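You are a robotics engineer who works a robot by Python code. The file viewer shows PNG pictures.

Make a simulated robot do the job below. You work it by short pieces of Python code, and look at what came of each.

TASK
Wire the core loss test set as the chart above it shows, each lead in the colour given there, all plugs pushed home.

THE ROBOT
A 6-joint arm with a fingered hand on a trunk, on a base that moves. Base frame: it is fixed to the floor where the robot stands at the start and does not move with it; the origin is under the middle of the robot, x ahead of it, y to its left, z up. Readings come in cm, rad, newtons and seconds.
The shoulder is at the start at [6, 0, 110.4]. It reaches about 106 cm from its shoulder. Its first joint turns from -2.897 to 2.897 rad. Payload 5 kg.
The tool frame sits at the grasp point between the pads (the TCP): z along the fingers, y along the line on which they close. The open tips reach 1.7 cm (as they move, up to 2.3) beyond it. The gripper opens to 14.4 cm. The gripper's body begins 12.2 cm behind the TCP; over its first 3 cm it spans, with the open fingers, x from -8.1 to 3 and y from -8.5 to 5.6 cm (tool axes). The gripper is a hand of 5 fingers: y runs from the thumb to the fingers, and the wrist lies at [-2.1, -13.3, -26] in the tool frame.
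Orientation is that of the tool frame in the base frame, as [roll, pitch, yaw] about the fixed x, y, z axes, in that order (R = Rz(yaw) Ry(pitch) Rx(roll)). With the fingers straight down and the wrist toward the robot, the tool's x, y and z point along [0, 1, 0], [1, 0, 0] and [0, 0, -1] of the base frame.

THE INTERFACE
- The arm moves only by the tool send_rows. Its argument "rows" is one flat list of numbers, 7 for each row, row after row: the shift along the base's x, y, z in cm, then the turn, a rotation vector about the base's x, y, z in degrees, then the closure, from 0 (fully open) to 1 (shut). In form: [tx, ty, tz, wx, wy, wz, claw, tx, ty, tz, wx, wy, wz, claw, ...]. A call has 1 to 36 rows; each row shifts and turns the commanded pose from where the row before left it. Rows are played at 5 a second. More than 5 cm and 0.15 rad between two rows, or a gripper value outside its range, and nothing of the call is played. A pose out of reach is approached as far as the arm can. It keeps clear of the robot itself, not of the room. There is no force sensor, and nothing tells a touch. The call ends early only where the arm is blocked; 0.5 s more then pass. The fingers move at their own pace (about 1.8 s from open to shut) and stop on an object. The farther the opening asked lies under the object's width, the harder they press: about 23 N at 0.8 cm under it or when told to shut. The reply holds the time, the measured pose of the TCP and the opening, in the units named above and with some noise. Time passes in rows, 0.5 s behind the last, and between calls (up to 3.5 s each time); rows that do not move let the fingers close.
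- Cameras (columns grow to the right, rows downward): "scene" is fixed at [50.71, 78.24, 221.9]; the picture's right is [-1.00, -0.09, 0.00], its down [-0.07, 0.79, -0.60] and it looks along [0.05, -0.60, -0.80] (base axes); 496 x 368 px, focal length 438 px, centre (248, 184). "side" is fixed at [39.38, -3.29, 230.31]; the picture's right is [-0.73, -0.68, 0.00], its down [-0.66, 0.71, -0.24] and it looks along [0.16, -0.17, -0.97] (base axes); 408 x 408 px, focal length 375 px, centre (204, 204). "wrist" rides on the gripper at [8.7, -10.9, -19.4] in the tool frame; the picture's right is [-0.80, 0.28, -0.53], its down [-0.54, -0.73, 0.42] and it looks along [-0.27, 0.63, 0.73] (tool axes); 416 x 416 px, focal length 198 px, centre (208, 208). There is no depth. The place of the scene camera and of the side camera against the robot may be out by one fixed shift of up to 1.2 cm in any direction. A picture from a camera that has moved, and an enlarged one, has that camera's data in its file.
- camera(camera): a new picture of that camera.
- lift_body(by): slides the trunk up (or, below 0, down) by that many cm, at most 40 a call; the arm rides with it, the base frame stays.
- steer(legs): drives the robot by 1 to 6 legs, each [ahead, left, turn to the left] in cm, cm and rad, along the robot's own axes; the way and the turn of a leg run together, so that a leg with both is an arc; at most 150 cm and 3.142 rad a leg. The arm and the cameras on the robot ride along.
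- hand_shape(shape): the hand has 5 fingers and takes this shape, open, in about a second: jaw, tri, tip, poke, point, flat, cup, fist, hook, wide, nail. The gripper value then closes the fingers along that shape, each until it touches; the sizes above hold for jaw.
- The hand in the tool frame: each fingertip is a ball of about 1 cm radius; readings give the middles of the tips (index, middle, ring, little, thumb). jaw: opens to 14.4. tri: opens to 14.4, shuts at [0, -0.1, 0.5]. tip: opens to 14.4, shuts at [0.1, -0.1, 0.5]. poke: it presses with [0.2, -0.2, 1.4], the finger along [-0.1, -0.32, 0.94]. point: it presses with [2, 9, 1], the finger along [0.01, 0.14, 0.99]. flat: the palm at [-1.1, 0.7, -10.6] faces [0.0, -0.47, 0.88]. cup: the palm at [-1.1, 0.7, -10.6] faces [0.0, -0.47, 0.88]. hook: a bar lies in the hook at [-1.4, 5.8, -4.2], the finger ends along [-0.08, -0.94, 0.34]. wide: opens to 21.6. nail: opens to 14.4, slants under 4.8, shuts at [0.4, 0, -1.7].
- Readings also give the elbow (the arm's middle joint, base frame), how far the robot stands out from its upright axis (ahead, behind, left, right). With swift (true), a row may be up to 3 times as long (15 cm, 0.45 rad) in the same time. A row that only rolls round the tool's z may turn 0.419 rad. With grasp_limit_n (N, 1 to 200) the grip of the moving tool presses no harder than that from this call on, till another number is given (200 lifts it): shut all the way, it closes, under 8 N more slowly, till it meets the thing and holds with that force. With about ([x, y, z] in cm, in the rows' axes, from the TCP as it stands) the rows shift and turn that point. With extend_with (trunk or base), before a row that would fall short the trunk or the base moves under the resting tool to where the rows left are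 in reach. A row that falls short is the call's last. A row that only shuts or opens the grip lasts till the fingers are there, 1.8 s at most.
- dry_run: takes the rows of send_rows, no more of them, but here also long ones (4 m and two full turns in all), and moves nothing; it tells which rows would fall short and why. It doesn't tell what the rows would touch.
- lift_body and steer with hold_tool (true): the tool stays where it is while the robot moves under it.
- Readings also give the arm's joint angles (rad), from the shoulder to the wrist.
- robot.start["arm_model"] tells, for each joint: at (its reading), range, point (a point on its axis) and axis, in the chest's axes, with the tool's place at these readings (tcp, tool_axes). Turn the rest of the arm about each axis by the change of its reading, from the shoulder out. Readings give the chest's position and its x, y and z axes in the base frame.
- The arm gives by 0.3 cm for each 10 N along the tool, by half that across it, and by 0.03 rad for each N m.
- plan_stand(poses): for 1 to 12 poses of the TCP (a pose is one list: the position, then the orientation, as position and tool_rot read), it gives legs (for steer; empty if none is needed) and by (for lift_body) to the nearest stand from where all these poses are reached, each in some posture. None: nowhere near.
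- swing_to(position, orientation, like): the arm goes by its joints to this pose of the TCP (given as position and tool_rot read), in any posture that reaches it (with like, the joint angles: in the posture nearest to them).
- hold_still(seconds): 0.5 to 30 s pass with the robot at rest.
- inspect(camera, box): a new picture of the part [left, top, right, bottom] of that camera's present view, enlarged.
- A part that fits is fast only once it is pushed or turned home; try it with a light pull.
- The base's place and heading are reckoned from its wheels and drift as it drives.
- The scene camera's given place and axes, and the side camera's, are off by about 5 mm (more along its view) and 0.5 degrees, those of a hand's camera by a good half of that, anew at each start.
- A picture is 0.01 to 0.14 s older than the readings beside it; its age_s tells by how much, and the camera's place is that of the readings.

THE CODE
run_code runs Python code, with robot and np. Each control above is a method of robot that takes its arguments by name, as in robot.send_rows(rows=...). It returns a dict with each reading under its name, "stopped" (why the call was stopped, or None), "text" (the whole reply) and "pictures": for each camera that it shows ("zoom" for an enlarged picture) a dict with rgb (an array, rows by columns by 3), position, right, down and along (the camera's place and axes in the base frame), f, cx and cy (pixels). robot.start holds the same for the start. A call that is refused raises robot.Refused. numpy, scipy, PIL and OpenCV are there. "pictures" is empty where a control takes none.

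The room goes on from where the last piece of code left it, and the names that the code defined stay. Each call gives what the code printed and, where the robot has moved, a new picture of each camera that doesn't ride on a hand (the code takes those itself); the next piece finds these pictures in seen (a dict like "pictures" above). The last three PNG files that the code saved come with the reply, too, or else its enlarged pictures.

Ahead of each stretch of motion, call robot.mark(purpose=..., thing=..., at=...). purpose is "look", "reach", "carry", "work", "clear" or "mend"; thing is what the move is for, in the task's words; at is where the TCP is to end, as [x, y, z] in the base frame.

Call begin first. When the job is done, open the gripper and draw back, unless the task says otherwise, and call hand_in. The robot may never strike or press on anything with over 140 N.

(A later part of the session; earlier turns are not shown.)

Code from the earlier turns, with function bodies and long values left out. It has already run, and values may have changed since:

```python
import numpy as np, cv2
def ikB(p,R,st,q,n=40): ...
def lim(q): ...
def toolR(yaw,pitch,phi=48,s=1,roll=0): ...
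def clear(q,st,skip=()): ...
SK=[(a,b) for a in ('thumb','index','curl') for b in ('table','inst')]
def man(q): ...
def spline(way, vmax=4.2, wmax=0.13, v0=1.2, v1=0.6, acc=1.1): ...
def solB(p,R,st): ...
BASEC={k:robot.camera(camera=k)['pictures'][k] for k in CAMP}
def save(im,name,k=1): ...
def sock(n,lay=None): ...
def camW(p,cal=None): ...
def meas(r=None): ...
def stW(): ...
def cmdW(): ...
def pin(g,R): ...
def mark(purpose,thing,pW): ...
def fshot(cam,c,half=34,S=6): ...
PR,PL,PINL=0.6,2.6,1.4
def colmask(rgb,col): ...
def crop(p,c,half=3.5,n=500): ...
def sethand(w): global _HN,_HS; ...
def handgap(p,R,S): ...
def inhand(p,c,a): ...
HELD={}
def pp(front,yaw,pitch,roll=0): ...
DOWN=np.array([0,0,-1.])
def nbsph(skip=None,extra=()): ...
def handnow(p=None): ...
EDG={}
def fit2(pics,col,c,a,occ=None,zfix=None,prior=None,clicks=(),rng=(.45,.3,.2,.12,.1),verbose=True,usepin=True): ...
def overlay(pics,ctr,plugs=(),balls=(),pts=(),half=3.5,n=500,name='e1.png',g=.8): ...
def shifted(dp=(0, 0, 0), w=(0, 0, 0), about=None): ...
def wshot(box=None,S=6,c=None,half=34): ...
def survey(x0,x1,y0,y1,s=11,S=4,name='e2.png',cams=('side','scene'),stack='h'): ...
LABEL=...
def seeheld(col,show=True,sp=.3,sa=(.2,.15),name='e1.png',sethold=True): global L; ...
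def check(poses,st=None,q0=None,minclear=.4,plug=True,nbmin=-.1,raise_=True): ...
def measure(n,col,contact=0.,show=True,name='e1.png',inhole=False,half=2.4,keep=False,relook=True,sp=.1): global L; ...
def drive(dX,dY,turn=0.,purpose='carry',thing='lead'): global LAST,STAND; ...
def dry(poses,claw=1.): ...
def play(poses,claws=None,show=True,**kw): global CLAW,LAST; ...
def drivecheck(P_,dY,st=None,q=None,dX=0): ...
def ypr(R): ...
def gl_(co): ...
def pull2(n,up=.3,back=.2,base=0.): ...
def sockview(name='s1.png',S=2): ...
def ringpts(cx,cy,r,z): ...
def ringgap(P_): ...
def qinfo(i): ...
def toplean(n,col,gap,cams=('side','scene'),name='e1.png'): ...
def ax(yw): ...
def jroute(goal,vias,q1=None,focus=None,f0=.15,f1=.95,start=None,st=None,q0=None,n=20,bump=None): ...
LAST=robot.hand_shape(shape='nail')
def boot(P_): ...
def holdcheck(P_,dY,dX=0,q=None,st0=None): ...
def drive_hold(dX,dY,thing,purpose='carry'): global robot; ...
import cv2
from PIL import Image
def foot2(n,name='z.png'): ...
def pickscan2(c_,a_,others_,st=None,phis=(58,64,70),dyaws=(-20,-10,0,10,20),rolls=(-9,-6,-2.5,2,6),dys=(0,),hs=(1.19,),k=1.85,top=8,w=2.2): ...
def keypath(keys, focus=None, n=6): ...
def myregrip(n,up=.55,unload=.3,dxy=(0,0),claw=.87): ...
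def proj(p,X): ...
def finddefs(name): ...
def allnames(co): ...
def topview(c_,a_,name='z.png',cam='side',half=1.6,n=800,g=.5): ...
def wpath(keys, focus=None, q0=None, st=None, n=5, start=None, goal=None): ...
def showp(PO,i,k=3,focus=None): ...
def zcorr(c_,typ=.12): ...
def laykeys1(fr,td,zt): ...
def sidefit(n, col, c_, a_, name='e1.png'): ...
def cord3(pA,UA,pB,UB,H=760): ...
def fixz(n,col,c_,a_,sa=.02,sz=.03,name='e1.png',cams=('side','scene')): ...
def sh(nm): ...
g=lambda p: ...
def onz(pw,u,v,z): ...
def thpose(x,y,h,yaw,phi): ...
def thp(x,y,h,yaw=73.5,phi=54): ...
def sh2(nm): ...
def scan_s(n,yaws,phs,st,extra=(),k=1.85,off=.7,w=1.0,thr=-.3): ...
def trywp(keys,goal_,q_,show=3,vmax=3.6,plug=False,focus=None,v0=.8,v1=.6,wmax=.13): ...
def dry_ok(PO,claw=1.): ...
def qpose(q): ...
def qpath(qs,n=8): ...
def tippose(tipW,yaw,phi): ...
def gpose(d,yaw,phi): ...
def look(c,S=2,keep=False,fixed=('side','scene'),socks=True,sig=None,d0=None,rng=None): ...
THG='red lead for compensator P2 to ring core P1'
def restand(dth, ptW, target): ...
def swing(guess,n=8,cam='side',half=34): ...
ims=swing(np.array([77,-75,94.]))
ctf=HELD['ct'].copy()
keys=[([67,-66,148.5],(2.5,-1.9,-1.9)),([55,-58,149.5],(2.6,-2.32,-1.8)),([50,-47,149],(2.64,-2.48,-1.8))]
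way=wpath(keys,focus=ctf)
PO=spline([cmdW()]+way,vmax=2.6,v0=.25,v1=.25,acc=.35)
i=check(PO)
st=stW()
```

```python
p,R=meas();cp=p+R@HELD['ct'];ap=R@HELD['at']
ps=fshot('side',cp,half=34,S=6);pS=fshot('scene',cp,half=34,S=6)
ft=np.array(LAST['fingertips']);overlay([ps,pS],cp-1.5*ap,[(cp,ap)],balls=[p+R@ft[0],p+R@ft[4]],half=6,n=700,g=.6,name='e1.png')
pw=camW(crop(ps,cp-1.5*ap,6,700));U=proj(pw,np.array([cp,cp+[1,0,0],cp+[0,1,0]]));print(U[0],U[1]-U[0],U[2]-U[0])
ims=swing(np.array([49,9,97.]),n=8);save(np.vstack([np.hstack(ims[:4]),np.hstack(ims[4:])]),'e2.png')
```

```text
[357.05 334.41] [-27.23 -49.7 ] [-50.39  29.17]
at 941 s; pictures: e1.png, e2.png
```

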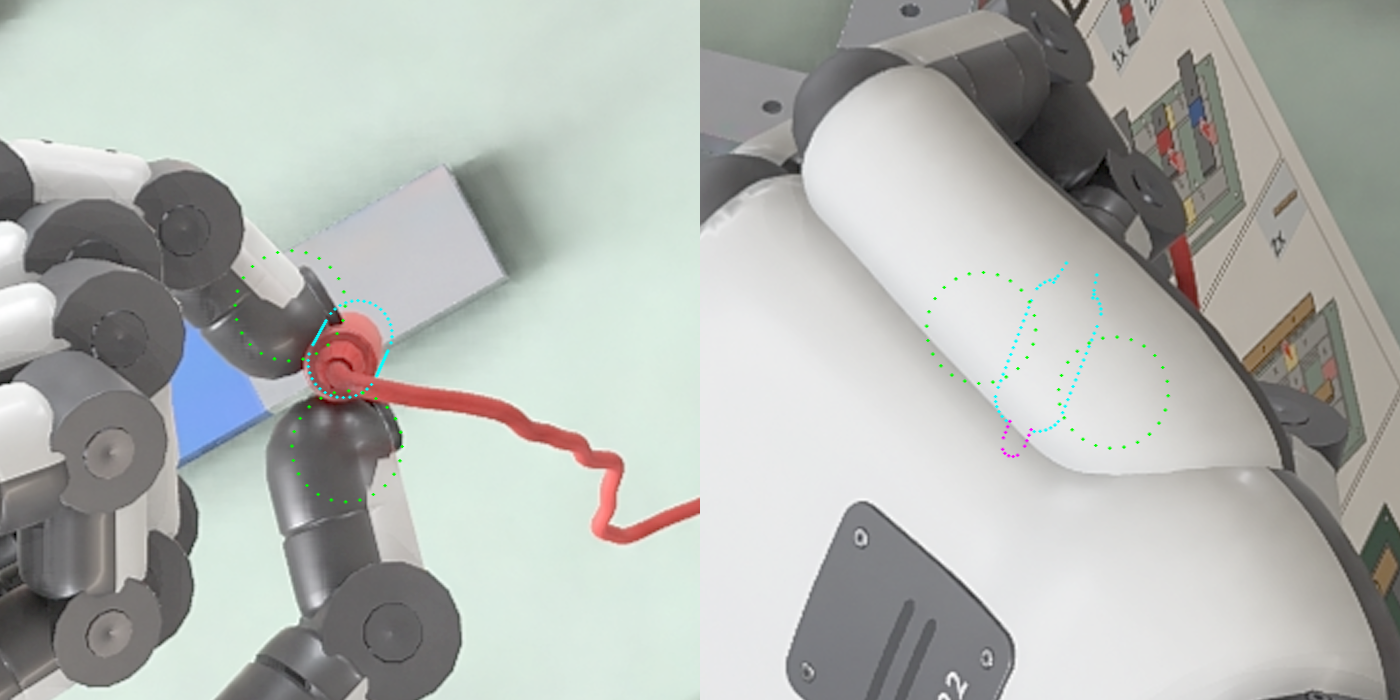

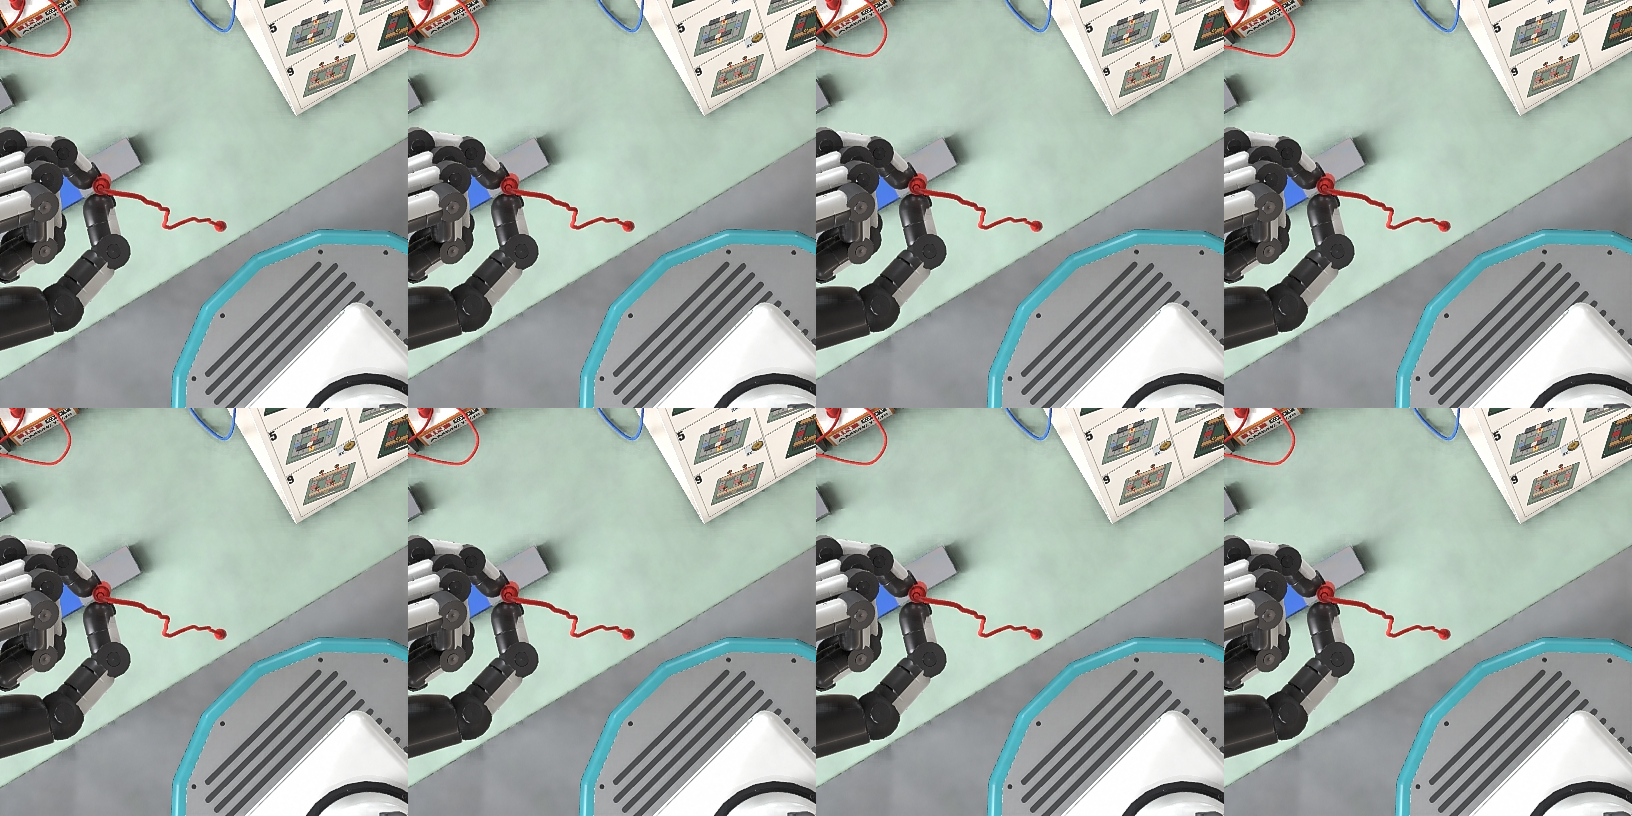

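```python
def tri2(uvs):
    A_=np.zeros((3,3));b_=np.zeros(3)
    for pw,(u,v) in uvs:
        d=pw['along']+((u+.5-pw['cx'])/pw['f'])*pw['right']+((v+.5-pw['cy'])/pw['f'])*pw['down'];d/=np.linalg.norm(d);M_=np.eye(3)-np.outer(d,d);A_+=M_;b_+=M_@pw['position']
    return np.linalg.solve(A_,b_)
gs=tri2([(camW(dict(BASEC['side'],cam='side')),(192,276)),(camW(dict(BASEC['scene'],cam='scene')),(283,207))]);print(gs)
P2=[fshot(k,gs) for k in ('side','scene')];ch,ah=fit2(P2,'r',gs+[0,0,-1.3],DOWN,rng=(.6,.45,.3,.2,.12));overlay(P2,gs,[(ch,ah)],half=5,n=400)
fr=cmdW()[0]+cmdW()[1]@HELD['ct'];tipoff=ch+PINL*ah-fr;print('tip off',tipoff,ypr(cmdW()[1]))
st=stW();so=sock('RP1');sethand(.5);ctf=HELD['ct'].copy()
for y in (76,84,92,100,108):
    for ph in (60,64,67):
        P_=pin(so+[0,0,2.1],toolR(y,90,ph));q=solB(*P_,st);gg=handgap(*P_,nbsph());m=min(gg,key=gg.get);print(y,ph,'%.1f %s-%s'%clear(q,st,SK),gg[m],m,end=' | ')
    print()
```

```text
[ 46.09   8.45 100.17]
plug c [45.86  8.6  98.94] yaw -84.0 pitch 87.0 n [57, 66] inl 123 tip sd [0.01 0.02 0.03] ang sd [0.43 0.29]
tip off [ -4.28  -4.81 -51.46] (89, 75, -15)
76 60 2.6 index-ring 1.78 thumb | 76 64 2.0 cam-inst 1.19 thumb | 76 67 1.5 cam-inst 0.77 palm | 
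84 60 3.1 index-ring 1.43 palm | 84 64 3.1 index-ring 0.73 palm | 84 67 2.9 palm-inst 0.21 palm | 
92 60 3.5 index-ring 0.95 palm | 92 64 3.3 palm-inst 0.48 palm | 92 67 2.9 palm-inst -0.0 palm | 
100 60 3.8 palm-inst 0.6 palm | 100 64 3.3 palm-inst 0.35 palm | 100 67 2.9 palm-inst 0.09 palm | 
108 60 3.8 palm-inst 0.55 palm | 108 64 3.3 palm-inst 0.31 palm | 108 67 2.9 palm-inst 0.15 palm |
at 941 s; pictures: e1.png
```

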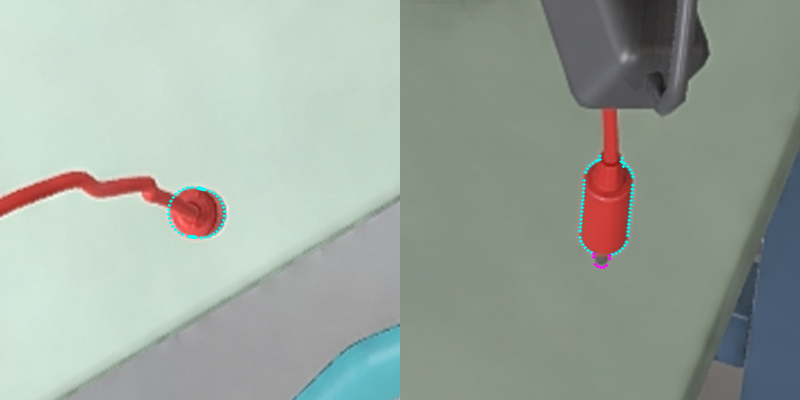

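```python
y0_=ypr(cmdW()[1])
Pt=pp([63,49.5,140.5],106,87);qt=ikB(*Pt,st,np.array([-1.0,.1,1.4,2.65,-2.2,-2.0]),80)[0];print(np.round(qt,2),lim(qt),man(qt))
wayA=wpath([([54,27,147.5],(2.64,-2.35,-1.9)),([60,43,144],(qt[3],qt[4],qt[5]))],focus=ctf,goal=(Pt,qt))
POa=spline([cmdW()]+wayA,vmax=2.6,v0=.25,v1=.3,acc=.35);i=check(POa,raise_=False);showp(POa,i,4,ctf);dry(POa)
keys=[([63,49.5,140.5],106,87),([63.3,49.3,137.3],106,88),([65.5,45.8,132.5],104,88),([71,35,123],99,88),([77,22,113],91,88),([81.7,11.7,103.5],83,87),([83,7.7,98],80,87),(so+[0,.1,2.6],79,87)]
wayB=keypath(keys);POb=spline([Pt]+wayB,vmax=2.8,v0=.4,v1=.4,acc=.45,wmax=.11);j=check(POb,q0=qt,raise_=False);showp(POb,j,3,ctf)
```

```text
[-0.91  0.89  0.27  2.74 -2.35 -2.33] 0.11759627700267572 0.7816153286519026
n 24 lim 0.12 man 0.8 jump 0.11 clear 34.0 upper-table@19 seated 49.0 plug 36.5
[ 50.  14. 149.] (89, 75, -15) [-0.8  -0.26  1.78  2.62 -2.45 -1.82] 34.0 upper-table
[ 51.  19. 149.] (93, 76, -14) [-0.85 -0.19  1.7   2.62 -2.4  -1.83] 34.0 upper-table
[ 54.  28. 147.] (98, 79, -11) [-0.9   0.02  1.48  2.64 -2.35 -1.91] 34.0 upper-table
[ 57.  37. 146.] (102, 84, 2) [-0.9   0.33  1.1   2.71 -2.35 -2.19] 34.0 upper-table
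[ 60.  44. 144.] (106, 83, 6) [-0.91  0.61  0.71  2.74 -2.35 -2.34] 34.0 upper-table
[ 62.  48. 141.] (106, 88, 2) [-0.91  0.81  0.41  2.74 -2.35 -2.33] 34.0 upper-table
would fall short: row 23 (row 23: the arm is stretched; short by 0.7 cm and 0.017 rad; no clear posture reaches the last pose from here; it does with the base 7.1 cm ahead and 7.1 to the left; it does with the tool turned by [0.0, -0.122, 0.227] rad about the base axes; with extend_with the robot looks for a place from which the rows are in reach)
fingertips at the last pose, as now bent (base fra
n 31 lim 0.13 man 2.3 jump 0.11 clear 4.0 index-ring@30 seated 3.3 plug 1.2
[ 63.  49. 140.] (106, 87, 0) [-0.91  0.83  0.4   2.73 -2.32 -2.3 ] 34.0 upper-table
[ 64.  49. 136.] (106, 88, 0) [-0.89  0.71  0.73  2.69 -2.19 -2.19] 32.8 index-chart
[ 67.  44. 130.] (103, 88, 0) [-0.81  0.59  1.04  2.63 -2.04 -2.1 ] 27.7 index-chart
[ 70.  38. 125.] (100, 88, 0) [-0.72  0.53  1.26  2.55 -1.89 -2.05] 22.0 index-chart
[ 72.  32. 121.] (97, 88, 0) [-0.62  0.51  1.41  2.47 -1.77 -2.01] 17.0 index-chart
[ 75.  26. 116.] (94, 88, 0) [-0.51  0.53  1.49  2.4  -1.67 -1.96] 13.6 index-chart
[ 78.  20. 111.] (89, 88, 0) [-0.4   0.59  1.52  2.33 -1.59 -1.92] 10.5 index-chart
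[ 81.  14. 106.] (85, 87, 0) [-0.29  0.68  1.5   2.28 -1.53 -1.87] 7.5 index-chart
[ 82.  10. 101.] (81, 87, 0) [-0.21  0.78  1.47  2.23 -1.48 -1.82] 5.7 index-chart
[83.  7. 97.] (80, 87, 0) [-0.17  0.86  1.44  2.21 -1.47 -1.78] 4.9 index-chart
[83.  7. 95.] (79, 87, 0) [-0.16  0.91  1.41  2.2  -1.46 -1.76] 4.0 index-ring
at 941 s; pictures: scene, side
```

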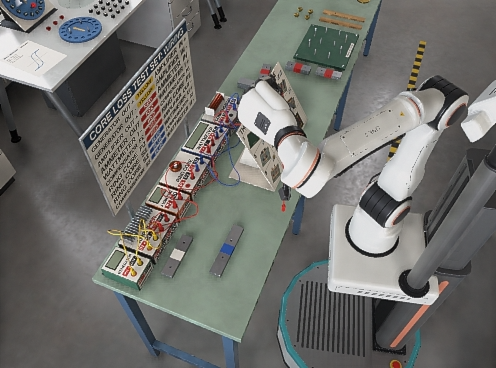

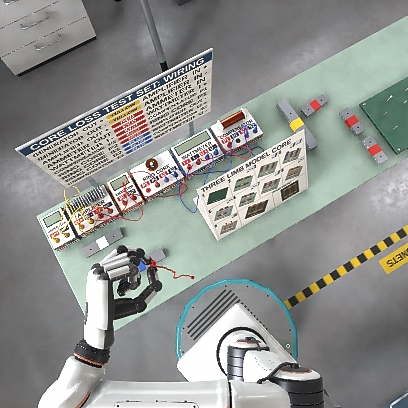

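```python
Pt=pp([62.3,49.8,140.8],128,85);qt=ikB(*Pt,st,np.array([-.8,.3,1.2,2.65,-2.0,-2.2]),80)[0];print(np.round(qt,2),lim(qt),man(qt))
wayA=wpath([([54,27,147.5],(2.62,-2.25,-1.95)),([59.8,43.5,144],(qt[3],qt[4],qt[5]+.04))],focus=ctf,goal=(Pt,qt))
POa=spline([cmdW()]+wayA,vmax=2.6,v0=.25,v1=.3,acc=.35);i=check(POa,raise_=False);showp(POa,i,4,ctf);dry(POa)
keys=[([62.3,49.8,140.8],128,85),([62.5,49.6,137.3],127,86),([64.8,46,132.5],122,87),([70.5,35.5,123],111,88),([77,22.3,113],96,88),([81.7,11.7,103.5],84,87),([83,7.7,98],80,87),(so+[0,.1,2.6],79,87)]
wayB=keypath(keys);POb=spline([Pt]+wayB,vmax=2.8,v0=.4,v1=.4,acc=.45,wmax=.11);j=check(POb,q0=qt,raise_=False);showp(POb,j,4,ctf)
```

```text
[-0.93  0.36  1.1   2.52 -1.7  -2.52] 0.3426607846779337 8.793418030499378
n 24 lim 0.24 man 8.8 jump 0.10 clear 34.0 upper-table@23 seated 50.1 plug 37.3
[ 50.  14. 149.] (89, 75, -15) [-0.8  -0.26  1.78  2.62 -2.45 -1.82] 34.0 upper-table
[ 52.  19. 149.] (93, 76, -14) [-0.85 -0.18  1.7   2.62 -2.4  -1.84] 34.0 upper-table
[ 54.  28. 147.] (100, 78, -11) [-0.9  -0.04  1.5   2.62 -2.23 -1.96] 34.0 upper-table
[ 57.  37. 146.] (117, 79, -6) [-0.92  0.04  1.39  2.56 -1.87 -2.29] 34.0 upper-table
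[ 60.  44. 144.] (127, 83, -2) [-0.92  0.17  1.28  2.52 -1.7  -2.48] 34.0 upper-table
[ 62.  48. 142.] (128, 85, 0) [-0.93  0.31  1.15  2.52 -1.7  -2.52] 34.0 upper-table
every row is in reach
fingertips at the last pose, as now bent (base frame): [[78.5, 28.8, 142.5], [75.7, 33.1, 147.2], [75.5, 32.8, 149.7], [75.5, 32.6, 151.6], [76.0, 28.2, 142.8]]
n 31 lim 0.35 man 9.0 jump 0.05 clear 4.0 index-ring@30 seated 3.3 plug 1.2
[ 62.  50. 140.] (128, 85, 0) [-0.93  0.36  1.13  2.51 -1.69 -2.51] 34.0 upper-table
[ 64.  48. 134.] (124, 87, 0) [-0.9   0.35  1.29  2.45 -1.66 -2.37] 33.4 index-chart
[ 68.  40. 127.] (116, 88, 0) [-0.78  0.35  1.48  2.38 -1.61 -2.21] 25.9 index-chart
[ 72.  32. 121.] (108, 88, 0) [-0.63  0.39  1.59  2.32 -1.56 -2.09] 18.6 index-chart
[ 76.  24. 115.] (98, 88, 0) [-0.48  0.48  1.61  2.28 -1.53 -1.99] 13.1 index-chart
[ 80.  16. 108.] (89, 87, 0) [-0.33  0.62  1.56  2.25 -1.5  -1.9 ] 8.7 index-chart
[ 82.  10. 101.] (82, 87, 0) [-0.21  0.78  1.48  2.23 -1.48 -1.83] 5.7 index-chart
[83.  7. 96.] (79, 87, 0) [-0.17  0.89  1.43  2.2  -1.46 -1.77] 4.8 index-chart
at 941 s; pictures: scene, side
```

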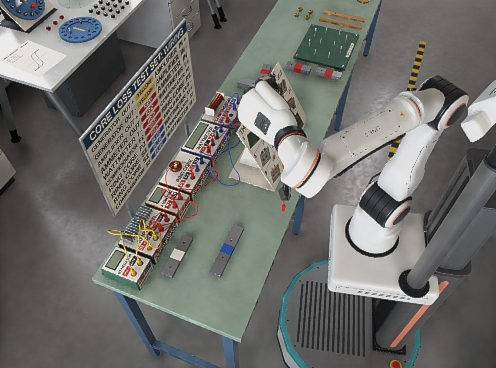

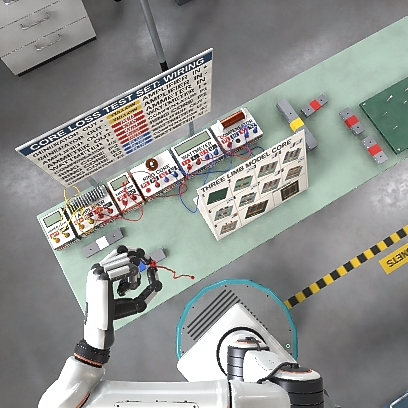

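```python
dry_ok(POa);mark('carry',THG,POa[-1][0]);play(POa,1.0,grasp_limit_n=10)
ims=swing(np.array([62,45,91.]),n=4)+swing(np.array([62,45,91.]),n=4,cam='scene');save(np.vstack([np.hstack(ims[:4]),np.hstack(ims[4:])]),'e2.png')
```

```text
every row is in reach
fingertips at the last pose, as now bent (base frame): [[78.5, 28.8, 142.5], [75.7, 33.1, 147.2], [75.5, 32.8, 149.7], [75.5, 32.6, 151.6], [76.0, 28.2, 142.8]]
t 946.6 pinch [ 62.3   50.68 142.88] err [0.18 0.49 0.01] [ 0.14  0.54 -0.09] w 0.32 tips [0.53, 1.07, -1.57] [0.39, -1.43, -1.9] q [-0.93  0.37  1.08  2.54 -1.71 -2.53] z 116.76
Traceback (most recent call last):
  File "code562", line 2, in <module>
    ims=swing(np.array([62,45,91.]),n=4)+swing(np.array([62,45,91.]),n=4,cam='scene');save(np.vstack([np.hstack(ims[:4]),np.hstack(ims[4:])]),'e2.png')
                                                                                           ~~~~~~~~~^^^^^^^^^^^^^^^^^^^^^^^^^^^^^^^^^^^^^^^^^
ValueError: all the input array dimensions except for the concatenation axis must match exactly, but along dimension 1, the array at index 0 has size 1632 and the array at index 1 has size 1984
at 951 s; pictures: scene, side, 3612_zoom.png, 3613_zoom.png, 3614_zoom.png
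```

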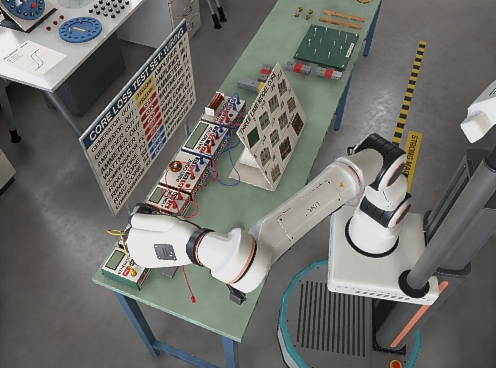

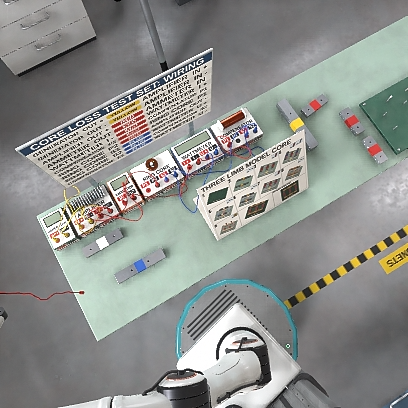

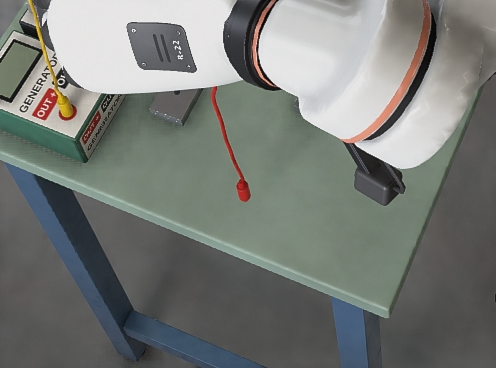

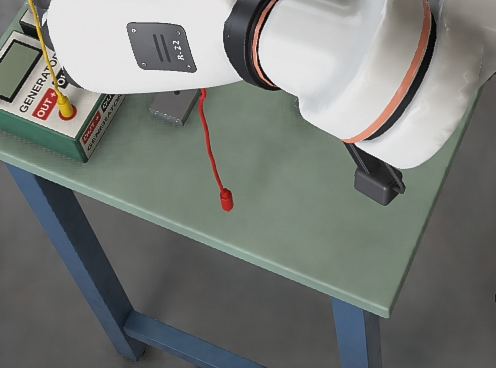

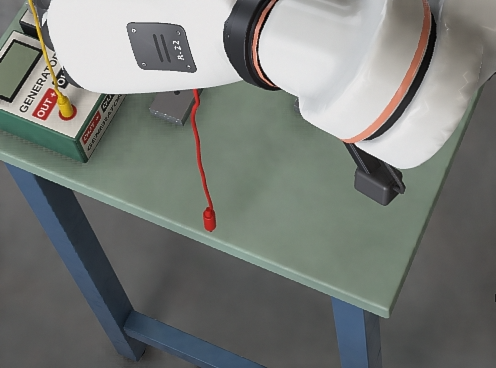

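```python
def plugxy(p,z):
    pw=camW(p);m=(cv2.GaussianBlur(colmask(p['rgb'],'r'),(0,0),1.)>.25).astype(np.uint8);dt=cv2.distanceTransform(m,cv2.DIST_L2,3)
    v,u=np.unravel_index(cv2.GaussianBlur(dt,(0,0),2).argmax(),dt.shape);return onz(pw,u,v,z)
XY=[]
for j in range(8):
    p=crop(fshot('side',np.array([62,46,91.]),half=34,S=3),np.array([62,46,91.]),9,300);XY.append(plugxy(p,92.3))
XY=np.array(XY);print(np.round(XY[:,:2],1),XY.mean(0))
```

```text
[[62.7 48.6]
 [62.3 46.1]
 [64.  49.6]
 [61.9 46.7]
 [62.9 46.9]
 [63.7 49.7]
 [61.9 46.1]
 [64.1 49.1]] [62.95 47.85 92.3 ]
at 959 s; pictures: 3621_zoom.png, 3622_zoom.png, 3623_zoom.png
```

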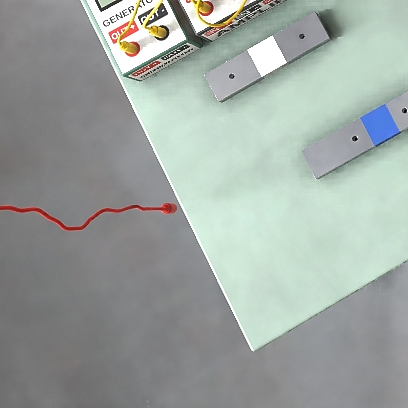

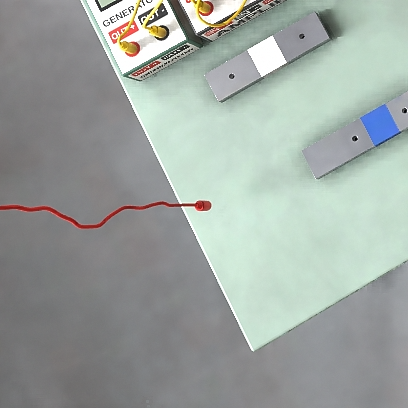

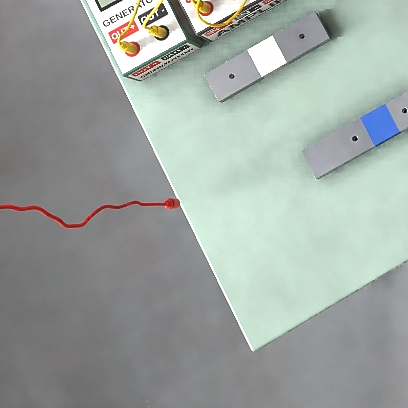

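```python
keys=[([62.3,49.8,140.8],128,85),([62,47,138.6],127,86),([62.8,44.8,135.5],125,87),([65.2,40.8,131],120,88),([70.5,32,122.5],110,88),([77,20.8,112.5],96,88),([81.7,11.3,103.2],84,87),([83,7.7,98],80,87),(so+[0,.1,2.7],79,87)]
wayB=keypath(keys);POb=spline([cmdW()]+wayB,vmax=2.8,v0=.35,v1=.4,acc=.4,wmax=.11);j=check(POb,minclear=3);dry_ok(POb)
mark('carry',THG,POb[-1][0]);play(POb,1.0,grasp_limit_n=10)
P_s=survey(48,92,-4,52,s=13,S=5)
LOOKRNG=.9;r_=measure('RP1','r',half=3.5);LOOKRNG=.45
pW=wshot(c=so+[0,0,1.5],half=60,S=6);Image.fromarray(cv2.resize(g(pW),(900,900),interpolation=cv2.INTER_CUBIC)).save('z.png')
```

```text
n 32 lim 0.35 man 9.1 jump 0.07 clear 4.1 index-ring@31 seated 3.4 plug 1.3
every row is in reach
fingertips at the last pose, as now bent (base frame): [[84.3, -19.5, 96.5], [85.8, -14.4, 101.0], [85.4, -14.5, 103.6], [85.3, -14.5, 105.4], [82.3, -18.1, 96.8]]
t 967.5 pinch [83.67  7.84 96.5 ] err [ 0.14  0.37 -0.37] [ 0.52  0.43 -0.3 ] w 0.14 tips [0.44, 1.08, -1.45] [0.33, -1.45, -1.68] q [-0.16  0.91  1.41  2.21 -1.46 -1.77] z 116.7
sockets 1 / 1 dvW [ 0.36  0.14 -0.25] [ 0.23 -0.05  0.24] med 0.7
n [51, 21, 18] inl 79 dw [ 0.3  -0.12 -0.17] | in hand [ 1.98 -0.17 -0.26] phi 64.8 side 0.7 moved tip [-0.01 -0.1   0.12] | tip-sock [0.65 0.15 0.75] sd [0.03 0.04] gap 2.15 lean [ 0.66 -1.45]
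at 968 s; pictures: scene, side, e2.png, e1.png, z.png
```

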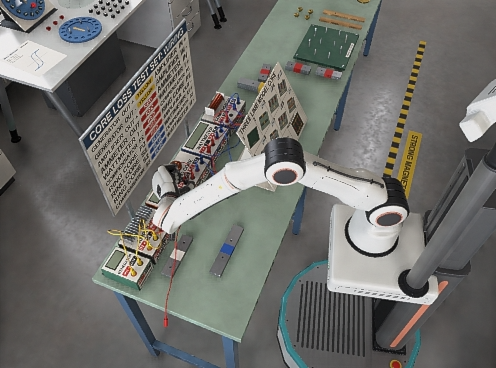

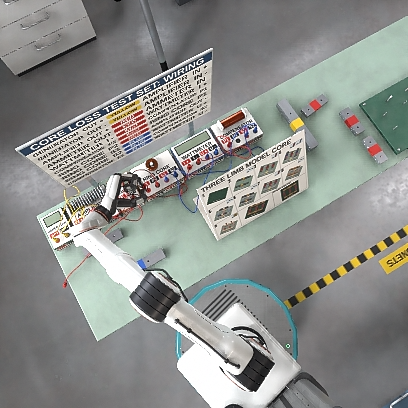

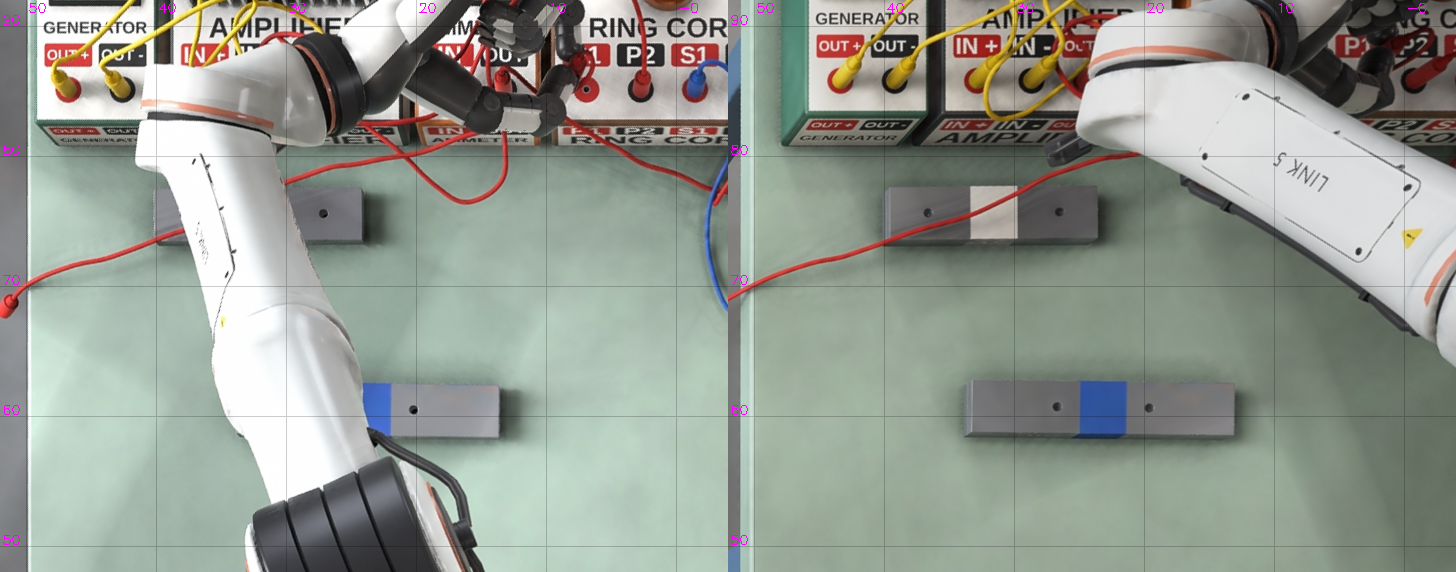

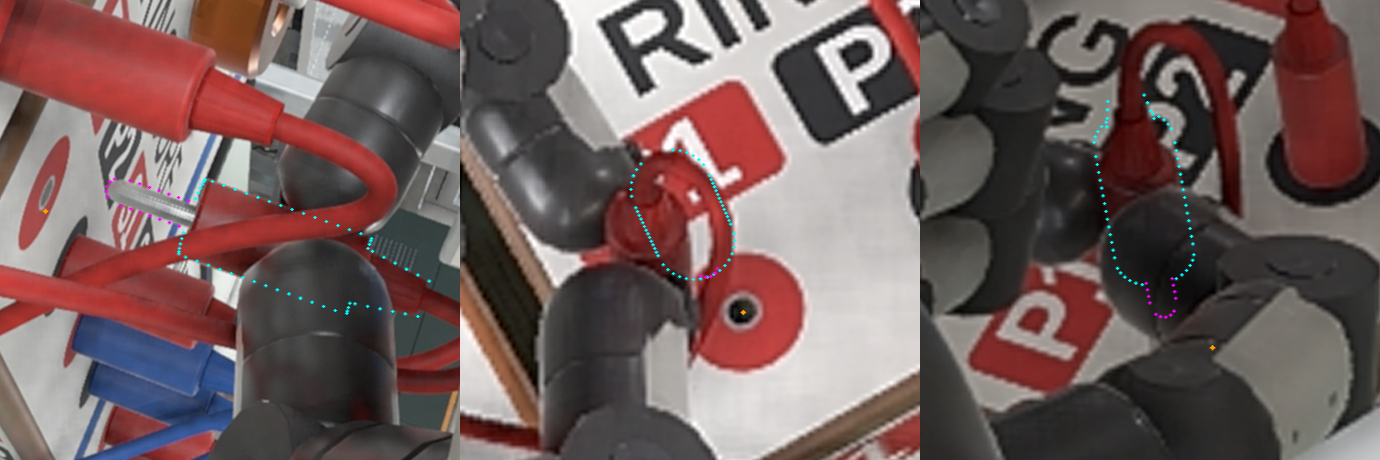

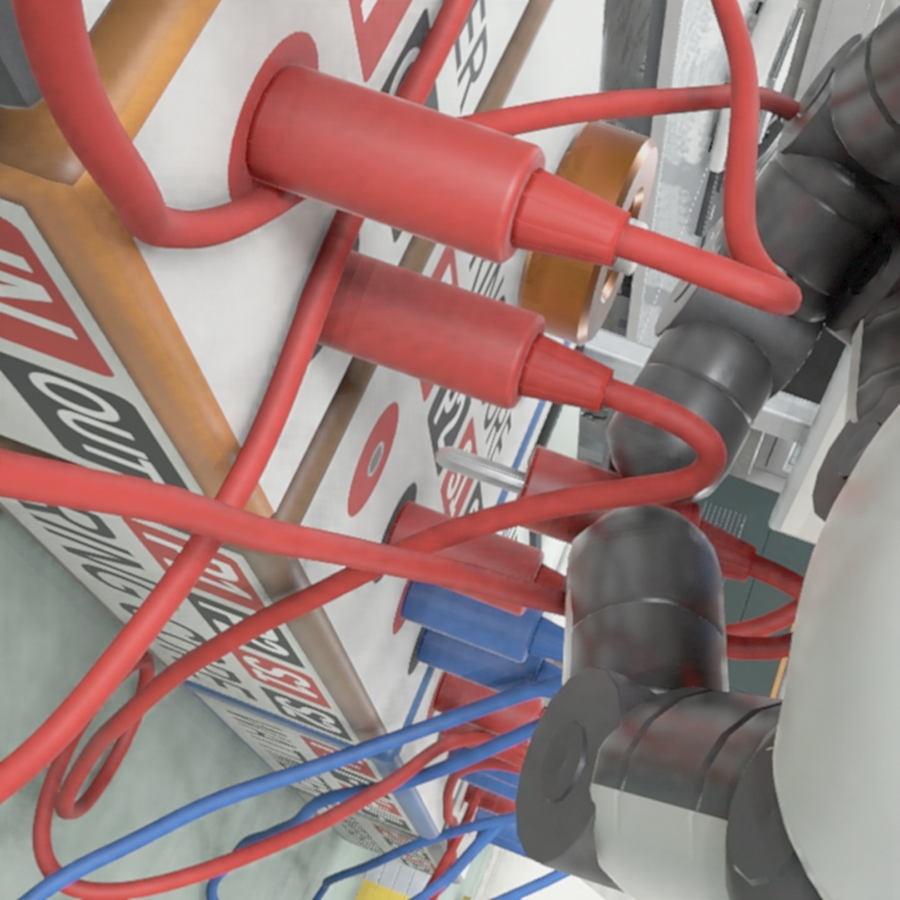

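```python
c,a,ct,at=r_
a0=cmdW()[1]@at;print('lean by hand',np.degrees(-a0[:2]))
c5,a5=fixz('RP1','r',so+[.38,.7,.85]-PINL*a0,a0,sa=.03,sz=.15)
foot2('RP1')
gs=tri2([(camW(dict(BASEC['side'],cam='side')),(65,285)),(camW(dict(BASEC['scene'],cam='scene')),(166,323))]);print(gs)
P2=[fshot(k,gs) for k in ('side','scene')];ah=np.array([-.1,.3,-.95]);ch,ah=fit2(P2,'r',gs+1.3*ah,ah,rng=(.6,.45,.3,.2,.12));im_=overlay(P2,gs,[(ch,ah)],half=5,n=500,name='s1.png')
```

```text
lean by hand [ 0.62 -1.22]
n [20, 24] tip-sock [0.28 1.09 1.  ] top-sock [0.28 0.68 5.06] lean [-0.12 -5.8 ] sd [0.1  0.06 0.05]
[69.2  52.87 81.72]
plug c [69.25 53.4  81.08] yaw 101.0 pitch 61.1 n [61, 71] inl 132 tip sd [0.02 0.02 0.03] ang sd [0.46 0.41]
at 968 s; pictures: e1.png, z.png, s1.png
```

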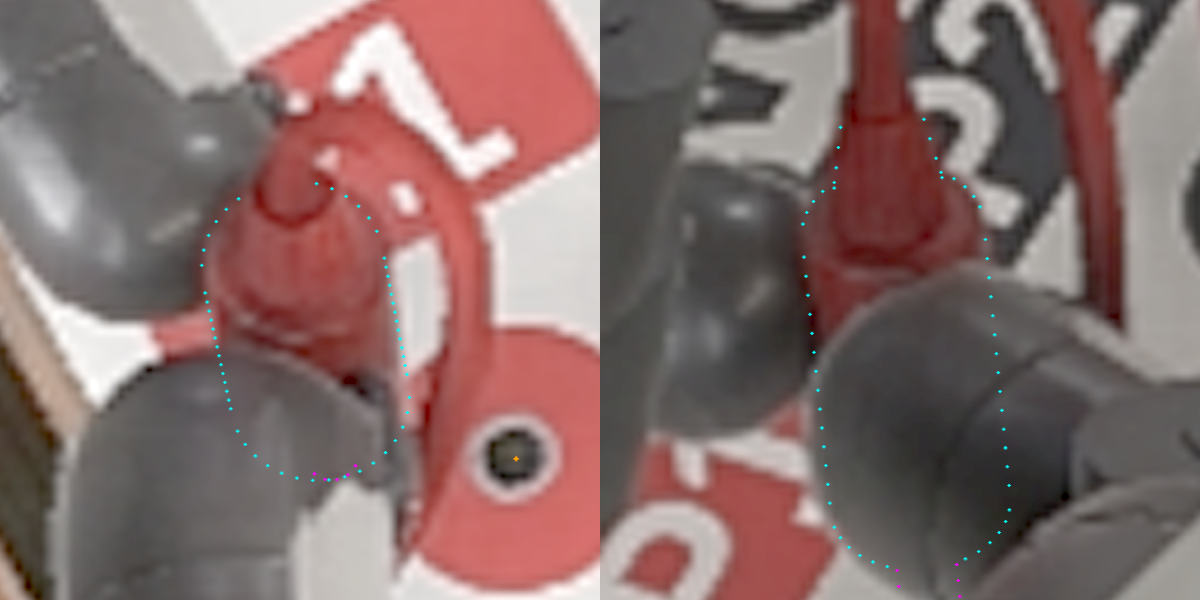

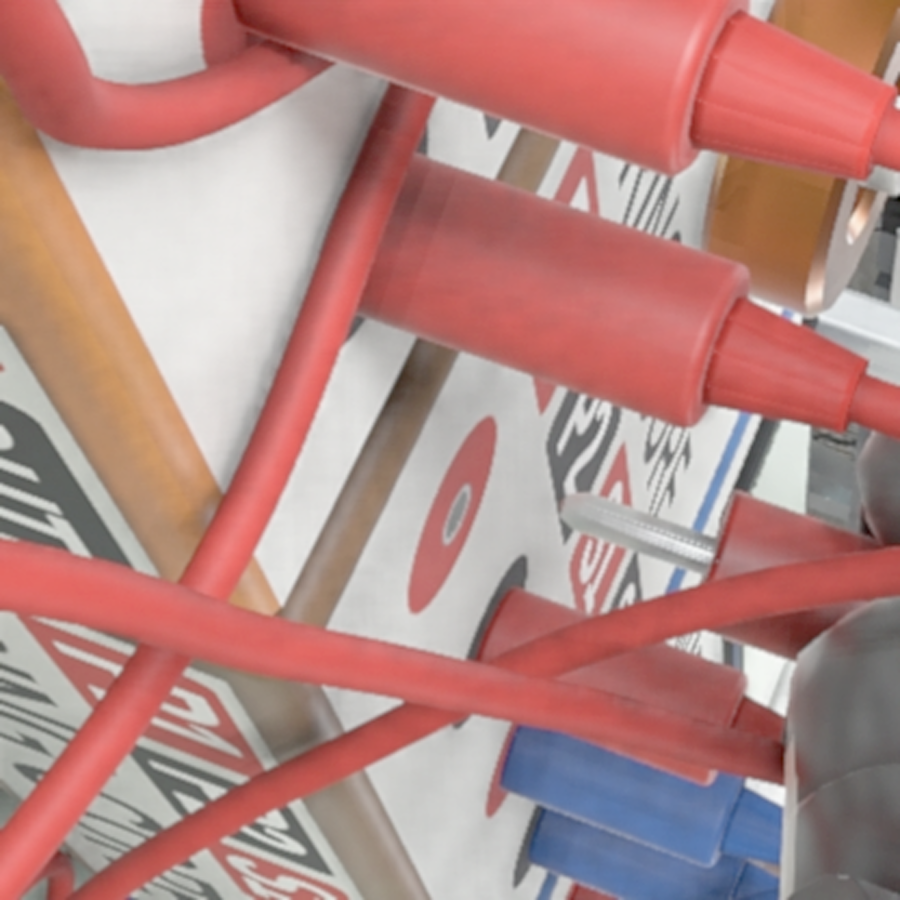

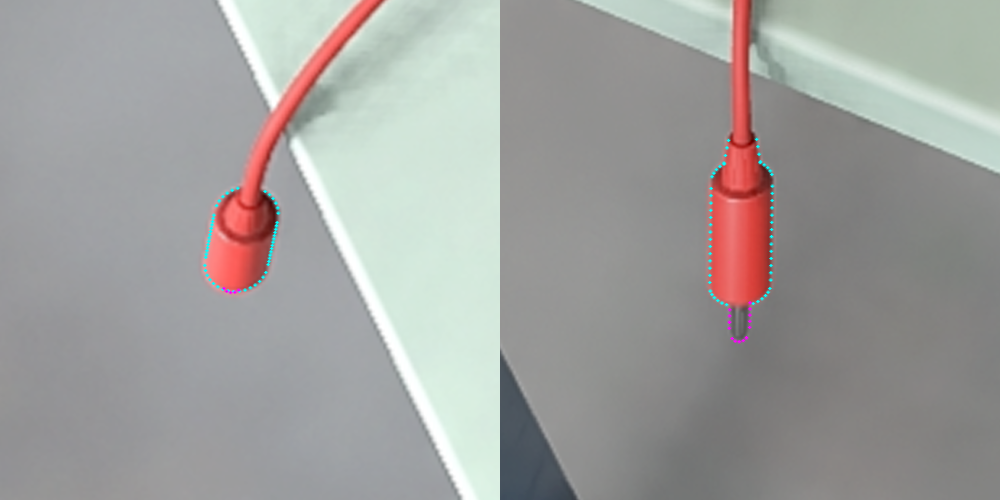

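```python
def refit(n,col,tip,lean,sa=.06,name='e1.png',half=2.8):
    so_=sock(n);a_=np.r_[-np.radians(lean),-1.];a_/=np.linalg.norm(a_);c_=so_+np.asarray(tip)-PINL*a_
    L_=look(c_-.6*a_,rng=.9);oc=handnow(L_[0]);oc[:,3]-=.1
    c6,a6=fit2(L_,col,c_,a_,occ=oc,prior=lambda c,a:(a-a_)[:2]/sa,verbose=False,rng=(.25,.18,.12,.1))
    print('n',[len(o[0]) for o in EDG['obs']],'inl',EDG['inl'],'tip-sock',c6+PINL*a6-so_,'lean',np.degrees(-a6[:2]),'sd',EDG['tipsd'])
    overlay(L_,c6-.6*a6,[(c6,a6)],pts=[so_],half=half,n=560,name=name,g=.6);ct_,at_=inhand(L_[0],c6,a6)
    print('in hand',ct_,'phi %.1f side %.1f'%(np.degrees(np.arctan2(at_[0],at_[2])),np.degrees(np.arcsin(at_[1]))));return c6,a6,ct_,at_
r_=refit('RP1','r',[.05,.95,1.08],[3.5,-4])
```

```text
sockets 1 / 1 dvW [ 0.36  0.14 -0.25] [ 0.23 -0.05  0.24] med 0.7
n [53, 10, 14] inl 70 tip-sock [0.09 1.12 0.99] lean [ 2.14 -6.16] sd [0.02 0.07 0.01]
in hand [ 2.23 -0.53 -0.89] phi 69.1 side -1.7
at 968 s; pictures: e1.png
```

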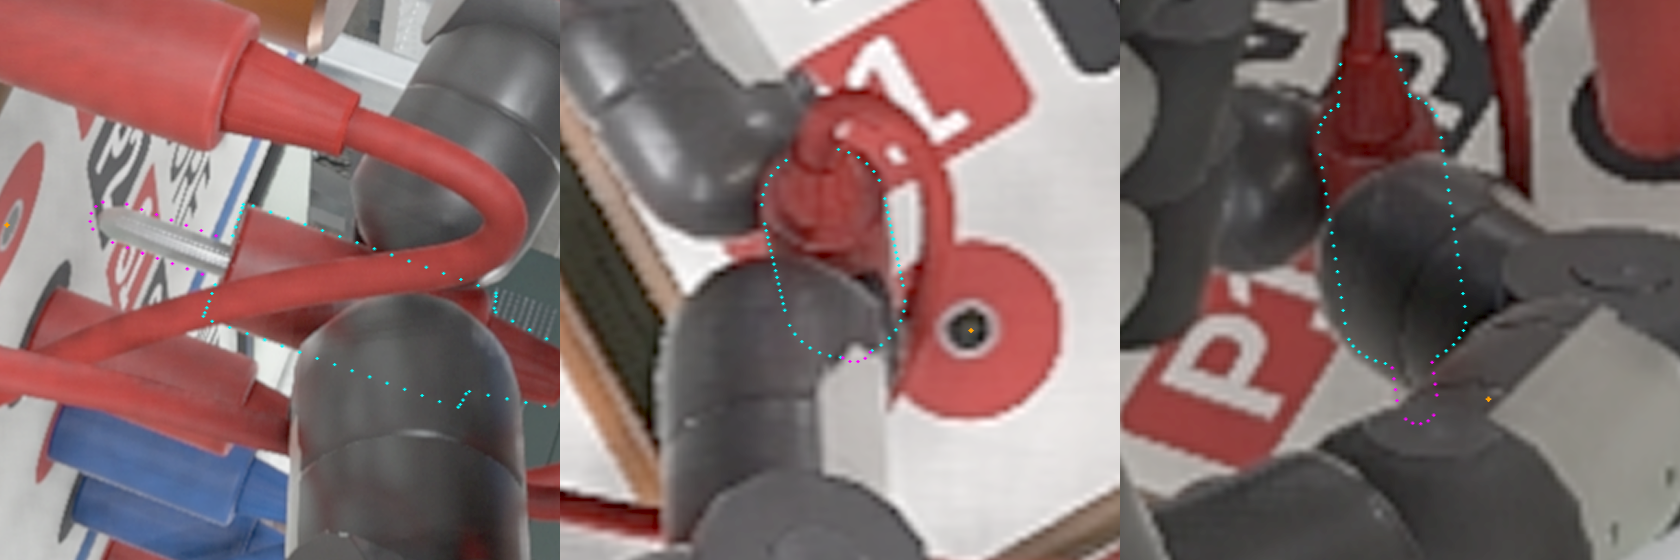

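```python
c,a,ct,at=r_
mark('carry','plug to '+LABEL['RP1'],cmdW()[0]+[-.08,-1.05,-.55])
PO=[shifted([-.03,-.4,-.1]),shifted([-.07,-.85,-.3]),shifted([-.08,-1.05,-.55])];sethand(.4);check(PO,plug=False,minclear=1.,nbmin=.2);play(PO,1.0,grasp_limit_n=10)
r_=refit('RP1','r',[0,.05,.44],[2,-5]);foot2('RP1');topview(r_[0],r_[1],name='s1.png')
```

```text
n 3 lim 0.67 man 10.7 jump 0.01 clear 3.1 index-ring@2 seated 2.2 plug 9.0
t 968.6 pinch [83.58  6.85 96.24] err [ 0.13  0.42 -0.08] [ 0.51  0.41 -0.31] w 0.14 tips [0.44, 1.08, -1.45] [0.33, -1.45, -1.68] q [-0.15  0.91  1.42  2.2  -1.44 -1.76] z 116.7
sockets 1 / 1 dvW [ 0.37  0.14 -0.14] [ 0.16 -0.04  0.22] med 0.7
n [49, 9, 15] inl 62 tip-sock [0.02 0.06 0.61] lean [ 1.81 -5.55] sd [0.02 0.07 0.01]
in hand [ 2.21 -0.53 -0.92] phi 68.7 side -1.3
px per mm X [-11.83 -20.71] Y [-22.03  12.13]
at 969 s; pictures: scene, side, e1.png, z.png, s1.png
```

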